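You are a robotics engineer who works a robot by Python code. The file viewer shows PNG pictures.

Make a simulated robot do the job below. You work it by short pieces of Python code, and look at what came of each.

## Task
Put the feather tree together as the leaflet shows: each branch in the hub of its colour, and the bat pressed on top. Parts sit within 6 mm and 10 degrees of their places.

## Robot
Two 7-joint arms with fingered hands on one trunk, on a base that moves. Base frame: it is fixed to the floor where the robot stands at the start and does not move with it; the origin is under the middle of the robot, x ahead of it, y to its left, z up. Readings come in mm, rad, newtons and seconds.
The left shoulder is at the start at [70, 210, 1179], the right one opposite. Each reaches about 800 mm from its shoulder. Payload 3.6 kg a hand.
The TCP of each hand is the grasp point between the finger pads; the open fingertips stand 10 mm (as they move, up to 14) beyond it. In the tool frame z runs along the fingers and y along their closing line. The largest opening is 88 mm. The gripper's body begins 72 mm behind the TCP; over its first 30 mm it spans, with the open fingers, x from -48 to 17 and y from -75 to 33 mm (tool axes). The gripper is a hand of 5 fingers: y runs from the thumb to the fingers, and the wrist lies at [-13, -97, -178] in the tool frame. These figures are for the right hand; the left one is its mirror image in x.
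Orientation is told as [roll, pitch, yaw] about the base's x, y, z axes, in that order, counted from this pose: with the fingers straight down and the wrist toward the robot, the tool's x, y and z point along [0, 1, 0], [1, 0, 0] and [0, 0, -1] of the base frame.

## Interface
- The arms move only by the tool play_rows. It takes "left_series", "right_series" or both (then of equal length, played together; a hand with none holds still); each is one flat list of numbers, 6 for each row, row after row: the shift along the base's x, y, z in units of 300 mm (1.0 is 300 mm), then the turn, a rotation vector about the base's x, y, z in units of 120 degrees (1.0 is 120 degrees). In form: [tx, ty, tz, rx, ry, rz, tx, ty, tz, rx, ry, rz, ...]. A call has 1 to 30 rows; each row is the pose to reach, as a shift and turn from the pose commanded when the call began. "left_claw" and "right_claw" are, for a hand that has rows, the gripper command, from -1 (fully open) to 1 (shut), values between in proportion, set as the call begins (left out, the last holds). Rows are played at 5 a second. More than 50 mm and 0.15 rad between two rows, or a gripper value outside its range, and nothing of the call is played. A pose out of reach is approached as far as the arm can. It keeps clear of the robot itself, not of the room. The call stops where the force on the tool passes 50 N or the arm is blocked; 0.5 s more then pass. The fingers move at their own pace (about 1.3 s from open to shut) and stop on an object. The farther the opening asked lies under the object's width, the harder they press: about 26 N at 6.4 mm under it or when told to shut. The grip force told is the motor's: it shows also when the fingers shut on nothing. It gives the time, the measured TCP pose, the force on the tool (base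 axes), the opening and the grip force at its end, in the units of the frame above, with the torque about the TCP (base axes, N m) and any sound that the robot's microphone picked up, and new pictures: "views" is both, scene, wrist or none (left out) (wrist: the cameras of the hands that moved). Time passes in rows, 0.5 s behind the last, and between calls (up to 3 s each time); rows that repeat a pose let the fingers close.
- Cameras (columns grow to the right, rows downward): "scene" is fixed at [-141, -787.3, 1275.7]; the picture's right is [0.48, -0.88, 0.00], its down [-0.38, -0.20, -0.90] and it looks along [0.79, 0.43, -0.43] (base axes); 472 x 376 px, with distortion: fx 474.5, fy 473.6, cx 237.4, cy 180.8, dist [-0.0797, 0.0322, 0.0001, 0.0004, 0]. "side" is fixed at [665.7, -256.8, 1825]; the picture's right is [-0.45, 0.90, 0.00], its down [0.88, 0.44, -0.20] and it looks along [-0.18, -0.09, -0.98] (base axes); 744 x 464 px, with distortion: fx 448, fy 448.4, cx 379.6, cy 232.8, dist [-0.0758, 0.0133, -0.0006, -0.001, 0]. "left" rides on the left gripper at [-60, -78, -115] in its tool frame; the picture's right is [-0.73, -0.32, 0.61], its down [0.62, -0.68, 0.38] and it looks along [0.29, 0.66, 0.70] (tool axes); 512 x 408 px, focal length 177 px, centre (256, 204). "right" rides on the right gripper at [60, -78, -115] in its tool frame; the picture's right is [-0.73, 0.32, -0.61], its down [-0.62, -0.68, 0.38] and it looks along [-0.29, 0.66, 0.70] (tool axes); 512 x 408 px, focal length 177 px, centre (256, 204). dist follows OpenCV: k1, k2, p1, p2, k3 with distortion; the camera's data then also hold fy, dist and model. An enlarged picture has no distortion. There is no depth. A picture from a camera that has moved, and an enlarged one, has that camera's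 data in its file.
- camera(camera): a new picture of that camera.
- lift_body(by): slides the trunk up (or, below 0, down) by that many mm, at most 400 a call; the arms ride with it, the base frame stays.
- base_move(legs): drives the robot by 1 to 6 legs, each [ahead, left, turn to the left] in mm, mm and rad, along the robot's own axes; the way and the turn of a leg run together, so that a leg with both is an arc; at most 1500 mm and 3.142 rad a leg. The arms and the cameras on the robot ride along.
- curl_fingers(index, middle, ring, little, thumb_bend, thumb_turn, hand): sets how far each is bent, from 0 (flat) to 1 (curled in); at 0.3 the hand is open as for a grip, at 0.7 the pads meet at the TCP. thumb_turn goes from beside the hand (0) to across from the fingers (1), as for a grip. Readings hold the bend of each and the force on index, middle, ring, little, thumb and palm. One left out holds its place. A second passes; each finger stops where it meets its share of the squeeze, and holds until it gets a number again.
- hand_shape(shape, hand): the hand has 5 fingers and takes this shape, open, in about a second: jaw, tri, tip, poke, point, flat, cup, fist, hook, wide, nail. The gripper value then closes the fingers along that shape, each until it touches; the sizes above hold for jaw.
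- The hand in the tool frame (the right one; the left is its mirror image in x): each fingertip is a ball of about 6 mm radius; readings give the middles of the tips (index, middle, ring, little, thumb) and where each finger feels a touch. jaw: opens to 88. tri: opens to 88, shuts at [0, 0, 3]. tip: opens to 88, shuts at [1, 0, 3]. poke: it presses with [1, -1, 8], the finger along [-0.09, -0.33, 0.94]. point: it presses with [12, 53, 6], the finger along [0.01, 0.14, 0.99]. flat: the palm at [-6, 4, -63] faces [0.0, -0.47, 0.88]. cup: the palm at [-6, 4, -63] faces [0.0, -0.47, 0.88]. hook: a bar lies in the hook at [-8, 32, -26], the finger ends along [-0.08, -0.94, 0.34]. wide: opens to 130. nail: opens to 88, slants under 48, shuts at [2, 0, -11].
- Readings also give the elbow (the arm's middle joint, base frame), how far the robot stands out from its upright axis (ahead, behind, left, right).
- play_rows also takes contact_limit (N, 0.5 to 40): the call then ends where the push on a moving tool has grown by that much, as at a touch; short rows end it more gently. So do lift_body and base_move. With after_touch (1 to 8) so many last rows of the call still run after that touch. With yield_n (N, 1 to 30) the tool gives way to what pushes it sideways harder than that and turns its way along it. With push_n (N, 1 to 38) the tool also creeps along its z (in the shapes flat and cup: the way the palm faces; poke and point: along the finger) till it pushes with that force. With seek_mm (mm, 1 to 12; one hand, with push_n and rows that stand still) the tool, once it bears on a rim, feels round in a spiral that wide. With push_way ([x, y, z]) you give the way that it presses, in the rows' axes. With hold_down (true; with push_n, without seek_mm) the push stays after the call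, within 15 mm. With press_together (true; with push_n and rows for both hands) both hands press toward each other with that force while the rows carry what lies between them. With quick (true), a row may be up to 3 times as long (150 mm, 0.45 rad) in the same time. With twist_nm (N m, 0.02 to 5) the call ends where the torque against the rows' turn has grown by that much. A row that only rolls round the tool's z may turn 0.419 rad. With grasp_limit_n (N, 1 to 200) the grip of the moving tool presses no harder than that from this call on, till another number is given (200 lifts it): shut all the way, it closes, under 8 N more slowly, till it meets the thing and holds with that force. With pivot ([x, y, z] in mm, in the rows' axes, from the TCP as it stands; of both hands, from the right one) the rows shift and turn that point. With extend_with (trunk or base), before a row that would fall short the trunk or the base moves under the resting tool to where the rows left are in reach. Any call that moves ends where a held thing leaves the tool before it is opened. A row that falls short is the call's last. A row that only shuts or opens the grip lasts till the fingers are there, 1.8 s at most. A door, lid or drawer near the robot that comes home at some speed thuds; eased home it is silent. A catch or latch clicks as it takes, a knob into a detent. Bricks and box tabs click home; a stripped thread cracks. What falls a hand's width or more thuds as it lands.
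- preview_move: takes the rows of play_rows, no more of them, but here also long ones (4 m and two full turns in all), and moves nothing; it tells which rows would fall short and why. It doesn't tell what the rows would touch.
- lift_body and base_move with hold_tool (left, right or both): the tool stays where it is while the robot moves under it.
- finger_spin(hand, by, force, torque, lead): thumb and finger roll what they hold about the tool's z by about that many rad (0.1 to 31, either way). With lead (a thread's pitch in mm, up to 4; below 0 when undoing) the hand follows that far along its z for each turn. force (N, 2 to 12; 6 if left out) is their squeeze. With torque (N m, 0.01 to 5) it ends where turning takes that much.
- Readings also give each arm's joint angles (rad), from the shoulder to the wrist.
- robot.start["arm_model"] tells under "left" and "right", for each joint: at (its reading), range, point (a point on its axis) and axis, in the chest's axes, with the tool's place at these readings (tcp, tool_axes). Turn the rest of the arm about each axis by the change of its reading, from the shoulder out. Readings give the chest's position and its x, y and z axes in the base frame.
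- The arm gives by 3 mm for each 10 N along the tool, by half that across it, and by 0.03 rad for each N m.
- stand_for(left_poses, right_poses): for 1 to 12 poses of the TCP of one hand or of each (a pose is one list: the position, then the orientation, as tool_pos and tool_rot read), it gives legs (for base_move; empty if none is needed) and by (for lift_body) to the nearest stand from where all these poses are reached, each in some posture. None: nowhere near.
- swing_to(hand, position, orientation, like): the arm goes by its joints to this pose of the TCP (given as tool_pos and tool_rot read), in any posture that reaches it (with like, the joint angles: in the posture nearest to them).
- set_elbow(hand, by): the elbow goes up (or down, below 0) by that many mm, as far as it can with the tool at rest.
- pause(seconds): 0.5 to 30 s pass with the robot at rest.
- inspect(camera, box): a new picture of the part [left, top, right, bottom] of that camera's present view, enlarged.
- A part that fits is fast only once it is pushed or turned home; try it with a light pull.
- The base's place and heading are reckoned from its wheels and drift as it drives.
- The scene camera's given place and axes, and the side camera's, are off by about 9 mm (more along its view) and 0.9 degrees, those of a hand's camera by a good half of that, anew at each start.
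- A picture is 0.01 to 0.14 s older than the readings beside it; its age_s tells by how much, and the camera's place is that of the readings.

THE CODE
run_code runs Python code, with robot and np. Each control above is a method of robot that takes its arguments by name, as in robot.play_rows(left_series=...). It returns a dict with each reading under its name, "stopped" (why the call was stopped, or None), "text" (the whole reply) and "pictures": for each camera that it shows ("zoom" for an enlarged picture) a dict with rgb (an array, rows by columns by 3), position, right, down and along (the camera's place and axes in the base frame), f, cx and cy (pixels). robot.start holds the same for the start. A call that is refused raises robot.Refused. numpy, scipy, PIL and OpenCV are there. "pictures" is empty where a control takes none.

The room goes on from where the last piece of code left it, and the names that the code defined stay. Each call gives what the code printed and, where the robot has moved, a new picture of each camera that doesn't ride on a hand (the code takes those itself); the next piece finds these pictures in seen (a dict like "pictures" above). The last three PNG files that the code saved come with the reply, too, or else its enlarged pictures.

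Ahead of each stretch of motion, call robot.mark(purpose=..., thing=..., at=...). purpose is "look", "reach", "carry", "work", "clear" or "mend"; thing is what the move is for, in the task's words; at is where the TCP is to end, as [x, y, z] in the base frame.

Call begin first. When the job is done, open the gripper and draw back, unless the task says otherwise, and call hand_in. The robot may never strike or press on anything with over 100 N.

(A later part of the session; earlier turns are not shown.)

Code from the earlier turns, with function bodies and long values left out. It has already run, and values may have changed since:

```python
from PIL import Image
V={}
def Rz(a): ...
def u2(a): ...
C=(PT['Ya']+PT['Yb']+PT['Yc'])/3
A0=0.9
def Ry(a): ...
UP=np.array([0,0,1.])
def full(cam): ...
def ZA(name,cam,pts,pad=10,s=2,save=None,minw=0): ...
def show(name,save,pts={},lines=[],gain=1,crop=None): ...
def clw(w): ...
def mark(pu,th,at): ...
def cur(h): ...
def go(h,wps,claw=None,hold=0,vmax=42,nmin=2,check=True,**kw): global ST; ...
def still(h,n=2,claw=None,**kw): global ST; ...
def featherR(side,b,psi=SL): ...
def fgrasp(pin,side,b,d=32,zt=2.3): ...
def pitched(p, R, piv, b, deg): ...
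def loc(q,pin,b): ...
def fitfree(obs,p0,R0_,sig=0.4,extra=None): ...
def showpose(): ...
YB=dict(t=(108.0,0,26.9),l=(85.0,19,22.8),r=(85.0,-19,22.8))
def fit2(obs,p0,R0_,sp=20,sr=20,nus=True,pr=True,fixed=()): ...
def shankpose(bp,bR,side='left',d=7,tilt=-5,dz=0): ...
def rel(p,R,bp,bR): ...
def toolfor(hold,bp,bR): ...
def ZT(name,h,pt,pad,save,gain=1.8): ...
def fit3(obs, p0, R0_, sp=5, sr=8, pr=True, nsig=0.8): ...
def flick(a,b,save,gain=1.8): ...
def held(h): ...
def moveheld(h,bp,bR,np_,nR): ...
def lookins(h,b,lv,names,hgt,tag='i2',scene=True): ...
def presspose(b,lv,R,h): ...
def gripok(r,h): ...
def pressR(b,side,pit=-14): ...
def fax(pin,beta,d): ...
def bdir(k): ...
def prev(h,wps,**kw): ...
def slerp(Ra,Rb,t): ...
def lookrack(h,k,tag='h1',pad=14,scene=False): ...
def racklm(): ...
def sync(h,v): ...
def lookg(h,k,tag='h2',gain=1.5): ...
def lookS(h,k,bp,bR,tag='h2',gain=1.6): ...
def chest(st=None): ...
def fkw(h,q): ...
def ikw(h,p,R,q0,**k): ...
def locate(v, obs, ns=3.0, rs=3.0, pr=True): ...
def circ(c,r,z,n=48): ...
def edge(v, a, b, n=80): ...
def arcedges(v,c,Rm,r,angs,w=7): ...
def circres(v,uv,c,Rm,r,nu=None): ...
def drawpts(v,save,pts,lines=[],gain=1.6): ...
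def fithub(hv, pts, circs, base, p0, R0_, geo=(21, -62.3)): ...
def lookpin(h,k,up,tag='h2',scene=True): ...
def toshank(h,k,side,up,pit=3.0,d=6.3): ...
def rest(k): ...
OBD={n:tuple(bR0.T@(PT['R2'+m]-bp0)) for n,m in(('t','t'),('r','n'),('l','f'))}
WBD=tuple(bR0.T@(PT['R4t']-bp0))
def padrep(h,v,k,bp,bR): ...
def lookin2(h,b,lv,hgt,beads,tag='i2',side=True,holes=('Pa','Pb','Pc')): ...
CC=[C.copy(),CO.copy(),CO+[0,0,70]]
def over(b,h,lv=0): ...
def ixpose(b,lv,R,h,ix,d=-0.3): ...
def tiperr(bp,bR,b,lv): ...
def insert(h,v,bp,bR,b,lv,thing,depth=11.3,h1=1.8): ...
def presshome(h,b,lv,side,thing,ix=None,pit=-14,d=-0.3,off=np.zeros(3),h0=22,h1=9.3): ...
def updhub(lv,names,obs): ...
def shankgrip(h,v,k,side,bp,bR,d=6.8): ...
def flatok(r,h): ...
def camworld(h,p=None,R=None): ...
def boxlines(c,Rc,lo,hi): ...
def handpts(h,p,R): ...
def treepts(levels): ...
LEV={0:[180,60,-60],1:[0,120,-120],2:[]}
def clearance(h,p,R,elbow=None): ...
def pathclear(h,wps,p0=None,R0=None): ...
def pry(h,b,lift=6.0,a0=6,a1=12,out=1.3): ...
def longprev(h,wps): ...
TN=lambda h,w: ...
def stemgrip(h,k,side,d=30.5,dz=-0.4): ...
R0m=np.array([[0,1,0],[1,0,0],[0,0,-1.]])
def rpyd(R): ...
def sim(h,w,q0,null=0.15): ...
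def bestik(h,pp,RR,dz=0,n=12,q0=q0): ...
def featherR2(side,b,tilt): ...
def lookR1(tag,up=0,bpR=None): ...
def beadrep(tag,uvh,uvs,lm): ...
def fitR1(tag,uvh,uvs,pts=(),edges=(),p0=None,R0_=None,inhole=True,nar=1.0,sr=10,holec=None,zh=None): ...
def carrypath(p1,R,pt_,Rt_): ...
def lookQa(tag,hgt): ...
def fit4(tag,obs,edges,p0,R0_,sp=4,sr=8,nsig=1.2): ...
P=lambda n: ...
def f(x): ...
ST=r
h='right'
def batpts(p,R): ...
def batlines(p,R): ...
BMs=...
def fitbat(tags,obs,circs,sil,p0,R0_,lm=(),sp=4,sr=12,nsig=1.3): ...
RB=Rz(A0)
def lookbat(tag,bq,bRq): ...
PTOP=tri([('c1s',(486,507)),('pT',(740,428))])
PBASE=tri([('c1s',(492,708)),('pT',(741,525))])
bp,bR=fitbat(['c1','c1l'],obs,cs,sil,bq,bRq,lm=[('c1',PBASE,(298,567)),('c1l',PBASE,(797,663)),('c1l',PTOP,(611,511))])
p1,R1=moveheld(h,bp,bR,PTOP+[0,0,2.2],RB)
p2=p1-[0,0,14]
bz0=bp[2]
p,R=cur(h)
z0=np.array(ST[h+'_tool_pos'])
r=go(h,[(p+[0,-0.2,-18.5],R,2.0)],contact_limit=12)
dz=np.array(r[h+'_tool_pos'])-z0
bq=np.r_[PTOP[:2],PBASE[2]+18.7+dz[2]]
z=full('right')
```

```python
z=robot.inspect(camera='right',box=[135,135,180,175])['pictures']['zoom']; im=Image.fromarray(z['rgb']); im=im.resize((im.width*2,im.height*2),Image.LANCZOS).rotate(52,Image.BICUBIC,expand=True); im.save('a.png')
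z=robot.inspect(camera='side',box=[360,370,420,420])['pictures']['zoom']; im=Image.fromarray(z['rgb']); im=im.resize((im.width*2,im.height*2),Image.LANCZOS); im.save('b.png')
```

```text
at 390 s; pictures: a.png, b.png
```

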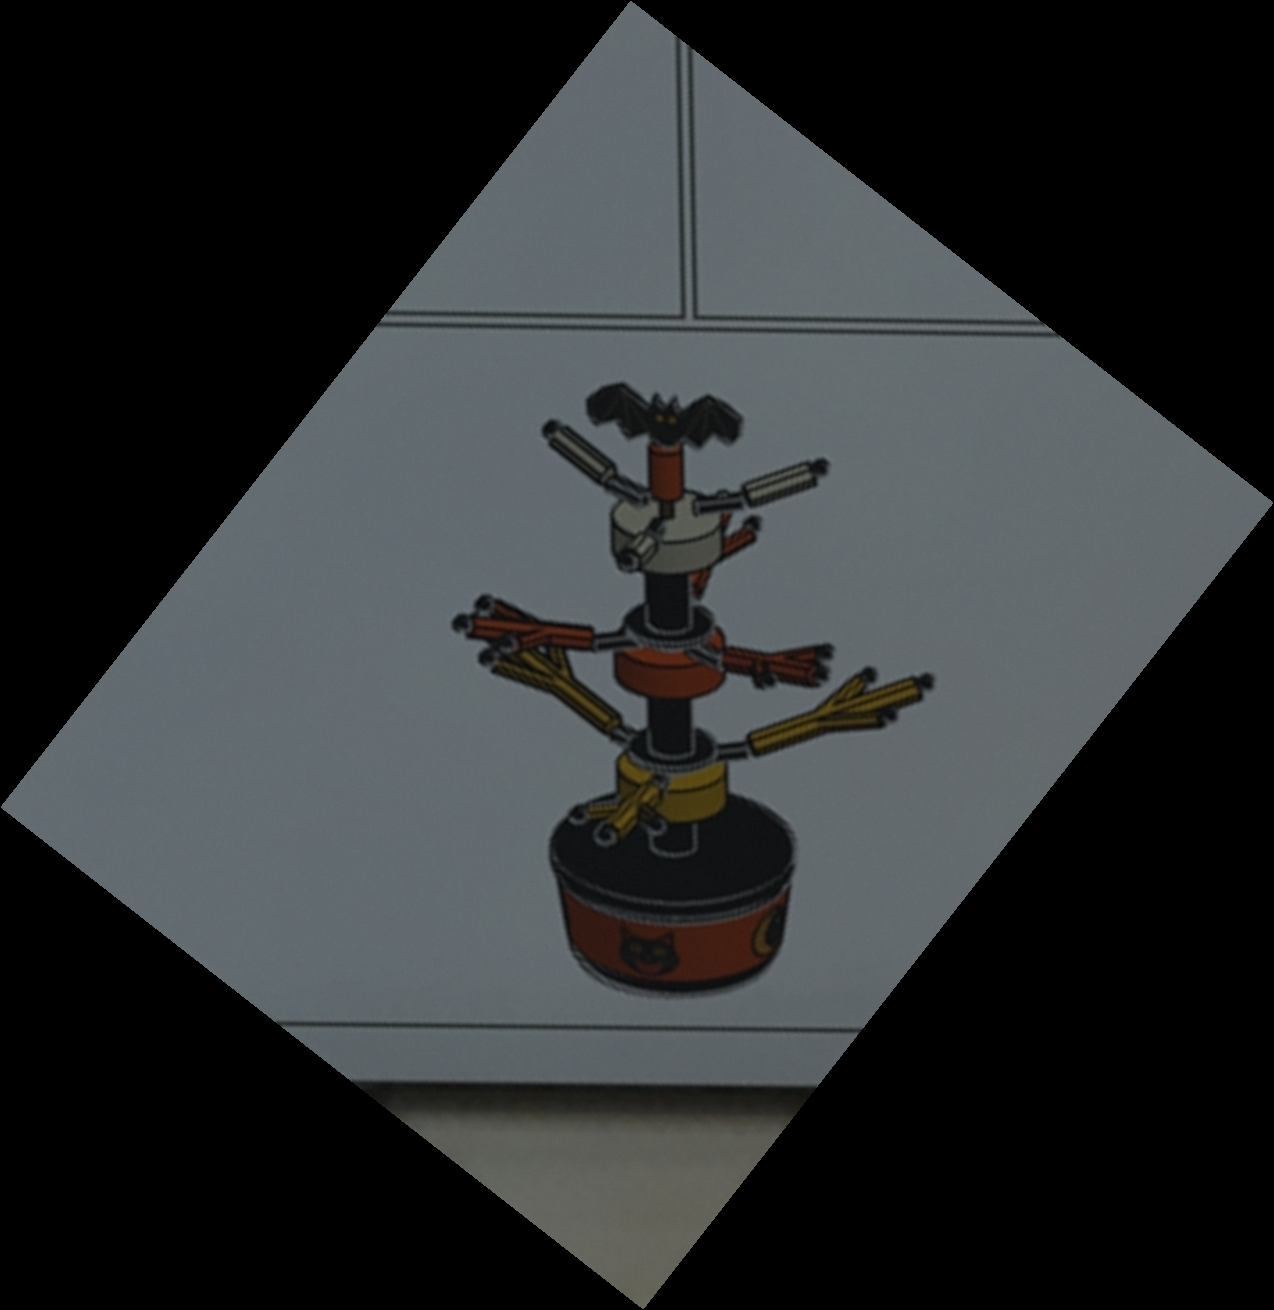

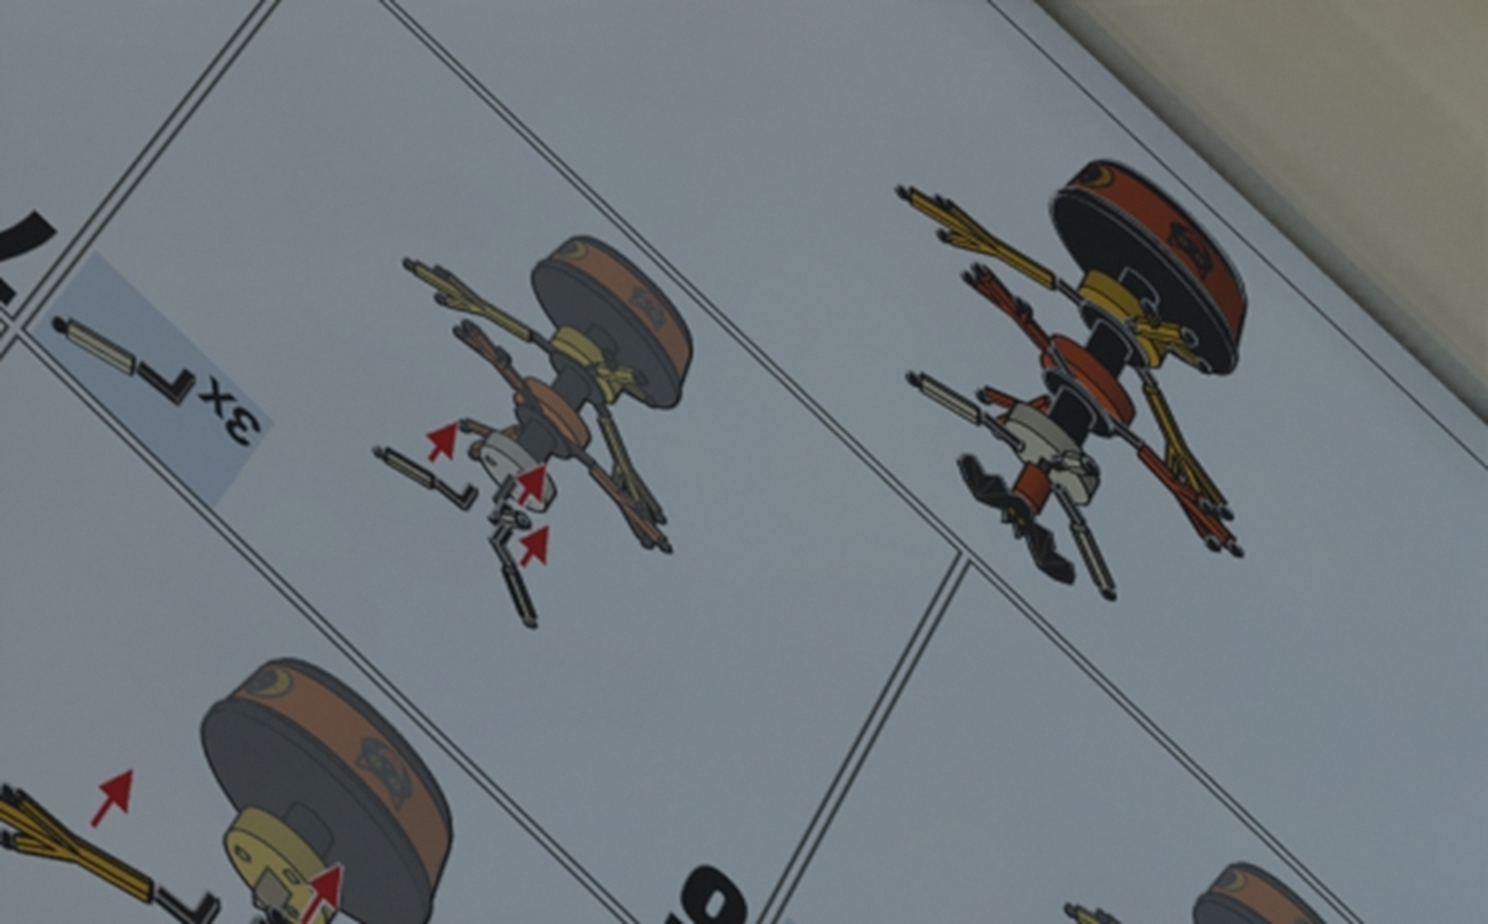

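```python
p,R=cur(h); pe=np.array([540,-540,1130.]); Re=Rz(-8)@R0m
mark('clear','bat',pe)
w=[(p+[0,0,0.5],R,0.25),(p+[0,0,14],R,9),(p+[0,-4,45],R,22),(np.array([522,-420,1135.]),slerp(R,Re,0.5),40),(pe,Re,40)]
r=go(h,w,claw=clw(40)); print(r['right_elbow'])
TP=[PBASE+[0,0,70],PBASE+[0,0,-20]]+[PBASE+80*u2(a)+[0,0,15] for a in(60,180,300)]
bq=PBASE+[0,0,12]; Mq={n:bq+RB@v for n,v in BMs.items()}
ZA('f1s','scene',TP,3,2); show('f1s','a.png',Mq,batlines(bq,RB),gain=1.4)
ZA('f1t','side',TP,3,2); show('f1t','b.png',Mq,batlines(bq,RB),gain=1.3)
ZA('f1l','left',TP,3,2); show('f1l','c.png',gain=1.4)
```

```text
right t 394.6 pos [ 542.1 -540.2 1127.4] rot [-0.1  0.2 -7.7] F [0.0, -0.1, -0.1] Tq [-0.01, -0.03, 0.02] w 40.0 g 0.0 ff [0.0, 0.1, 0.1, 0.1, 0.0, 0.0] q [2.222, 0.796, -1.97, 1.89, 1.489, -1.126, 0.99]  
   > right joints allow a turn about the tool's z of: [1.396, -1.571]
   rows 12 reading-target [ 2.1 -0.2 -2.6] [-0.03  0.23  0.27]
[208.0, -712.4, 1305.8]
at 395 s; pictures: scene, side, a.png, b.png, c.png
```

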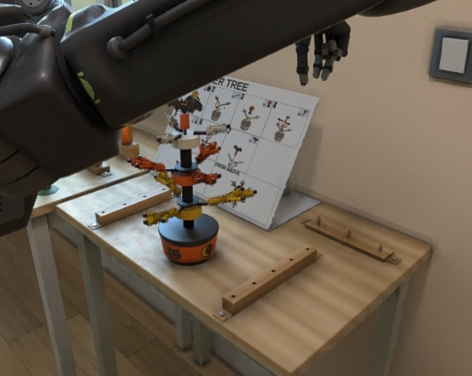

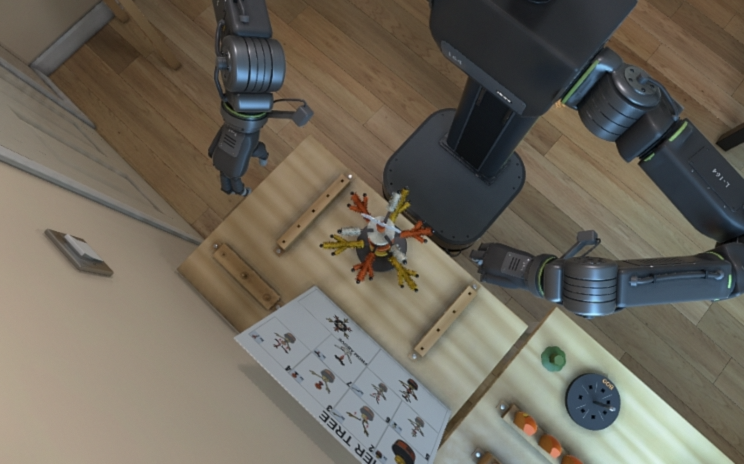

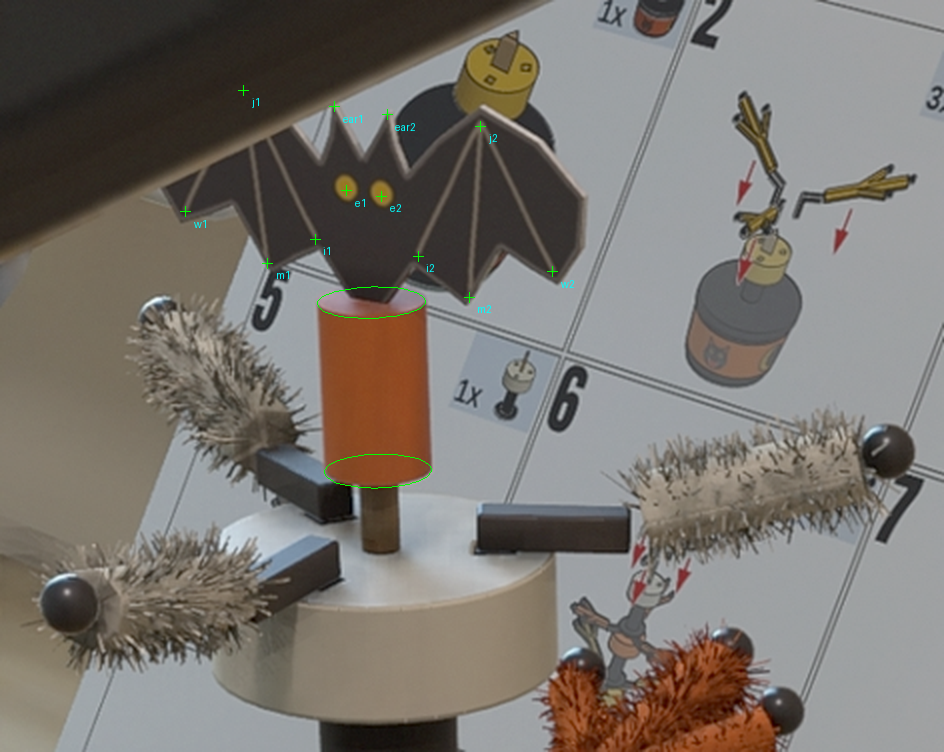

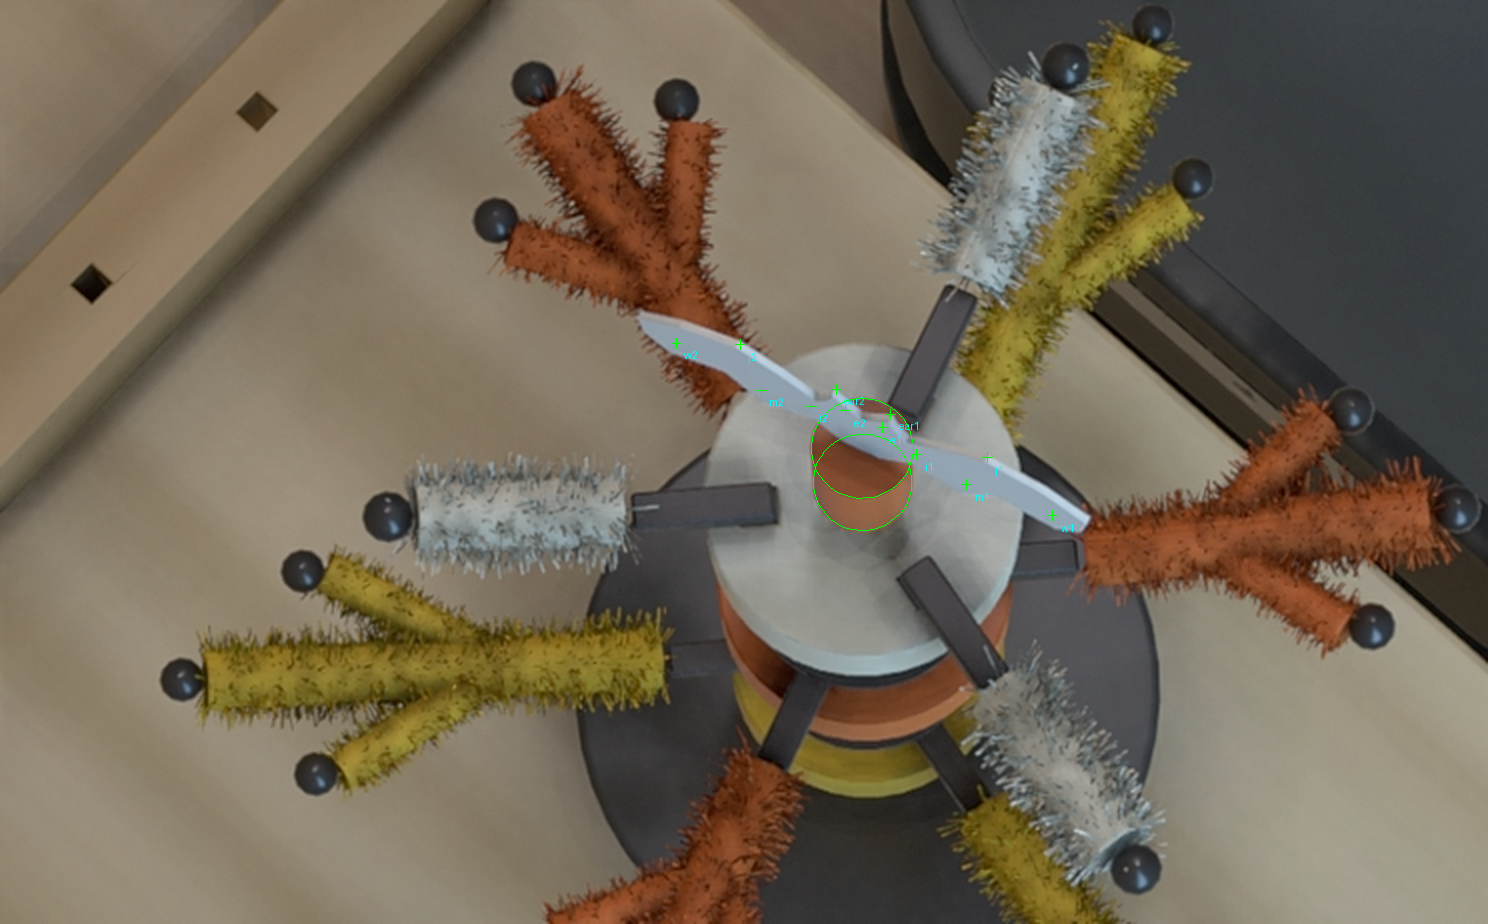

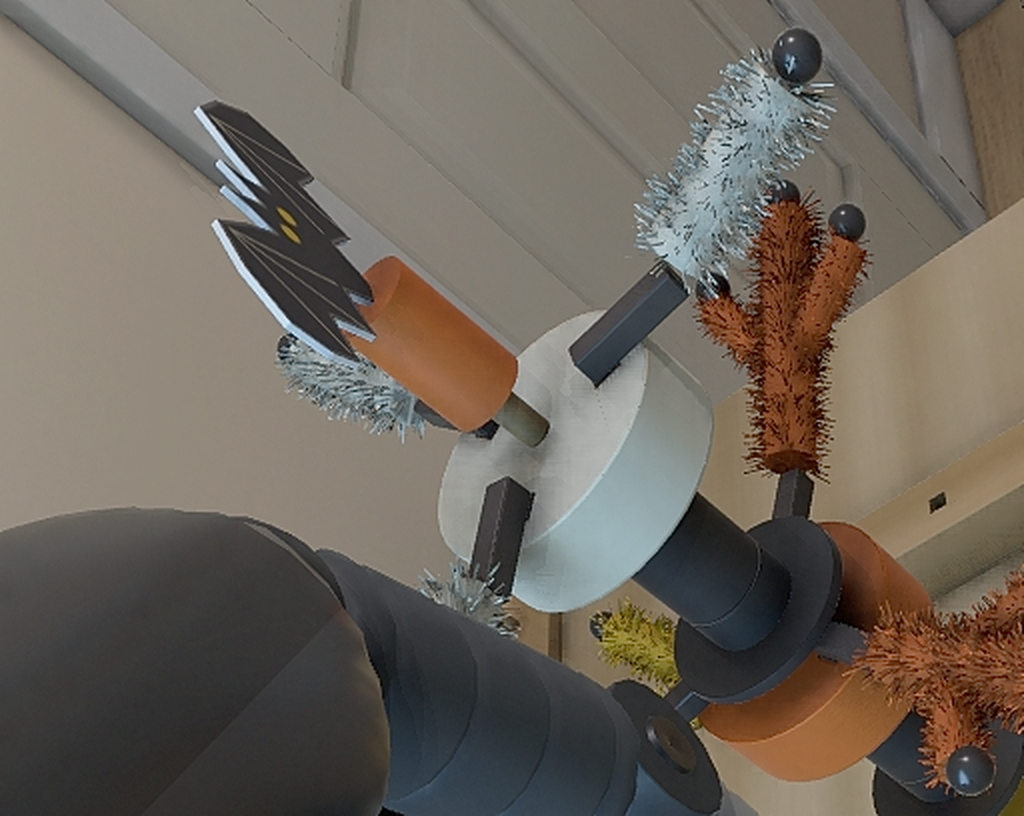

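```python
Mb={}
for lv,angs in LEV.items():
    beads={0:[YB['t'],YB['l'],YB['r']],1:list(OBD.values()),2:[WBD]}[lv]
    for a in angs:
        o=CC[lv]+17*u2(A0+a)+3.4*UP; Rb=Rz(A0+a)@Ry(1.2)
        for i,e in enumerate(beads): Mb['%d/%d/%d'%(lv,a,i)]=o+Rb@np.array(e)
allp=list(Mb.values())+[PBASE+[0,0,70],np.r_[C[:2],755]]
ZA('f2s','scene',allp,6,3); show('f2s','a.png',Mb,gain=1.4)
ZA('f2t','side',allp,6,2); show('f2t','b.png',Mb,gain=1.3)
print(ST['left_tool_pos'],ST['left_grip_width'],ST['right_tool_pos'],ST['right_grip_width'])
```

```text
[481.0, -118.7, 1043.1] 28.6 [542.1, -540.2, 1127.4] 40.0
at 395 s; pictures: a.png, b.png
```

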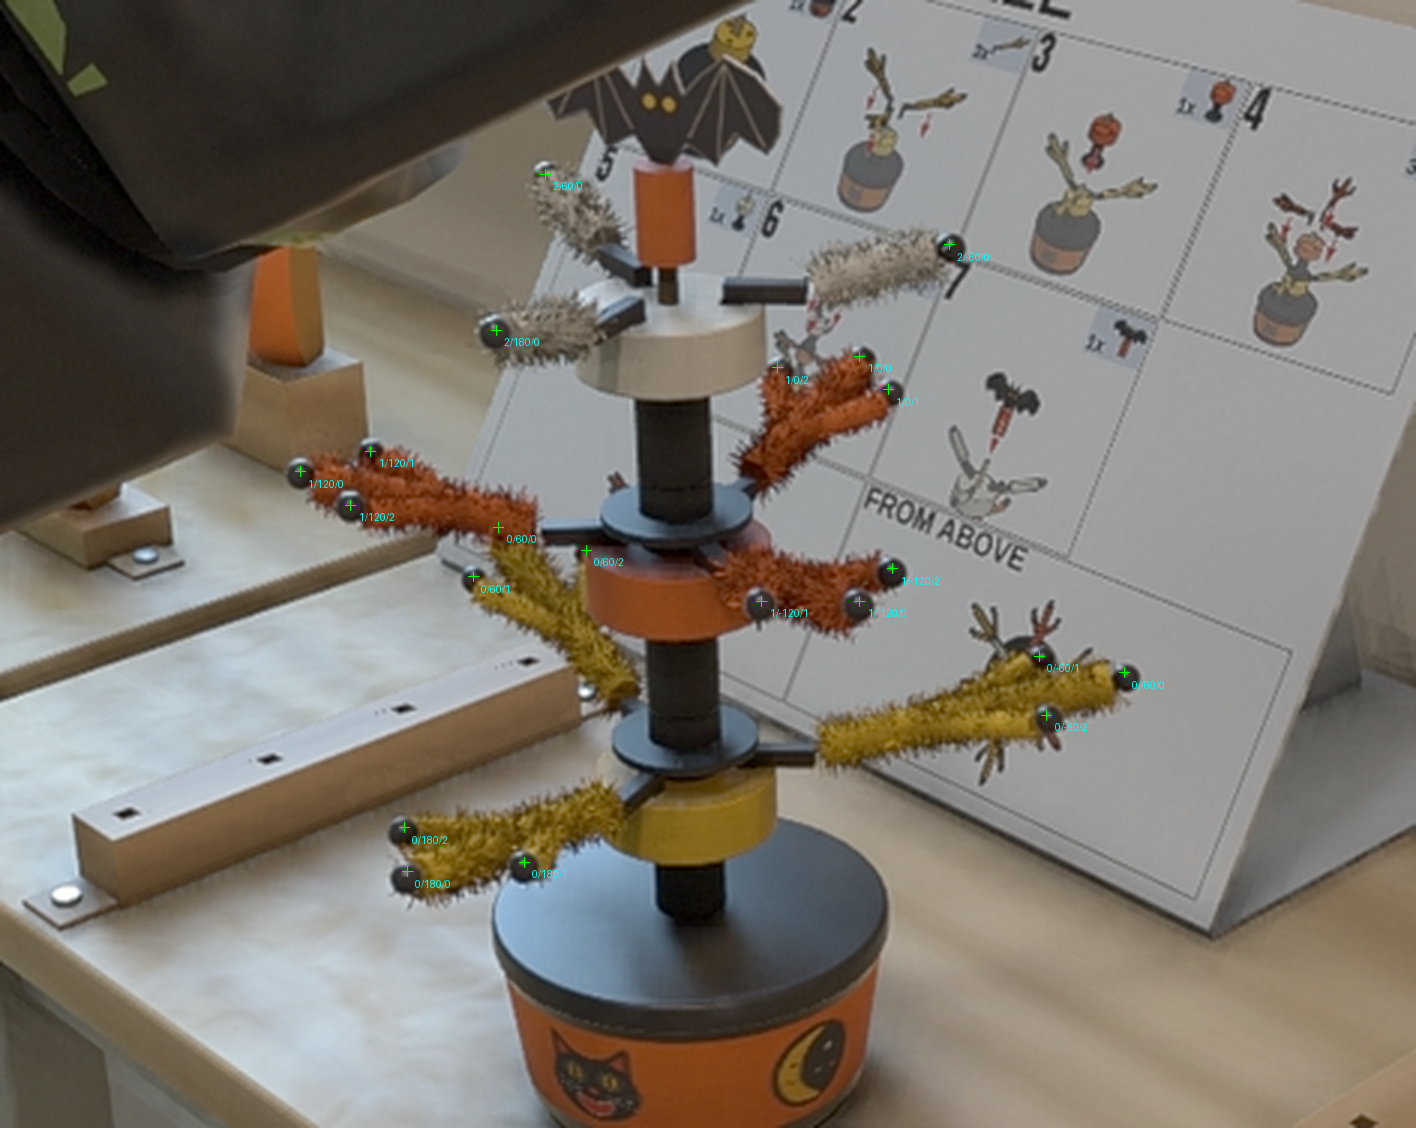

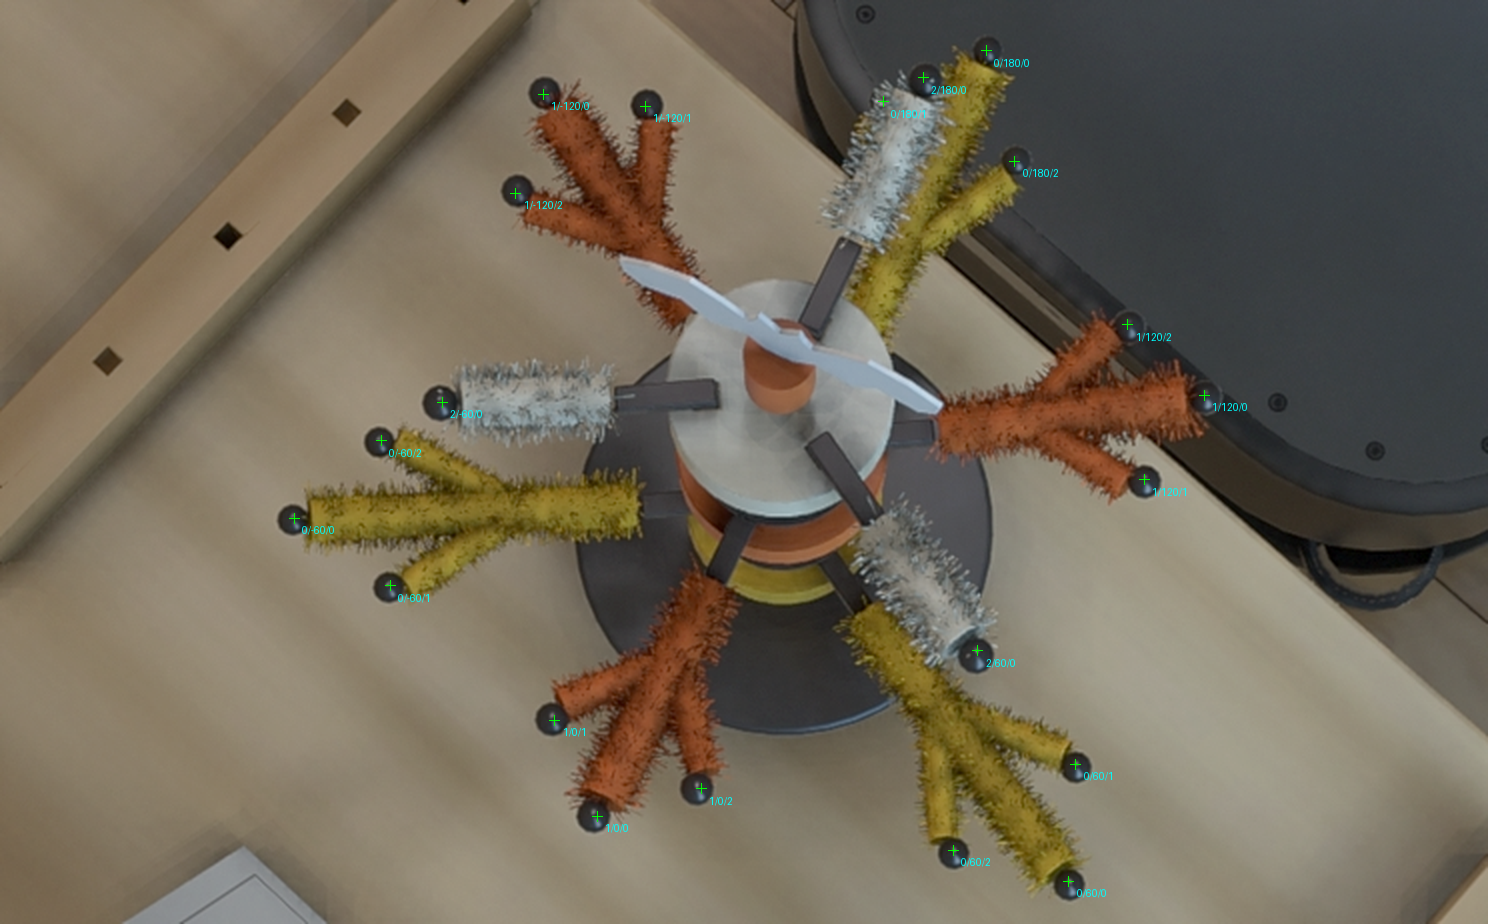

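Request:
hand_in()

```text
Handed in.
```

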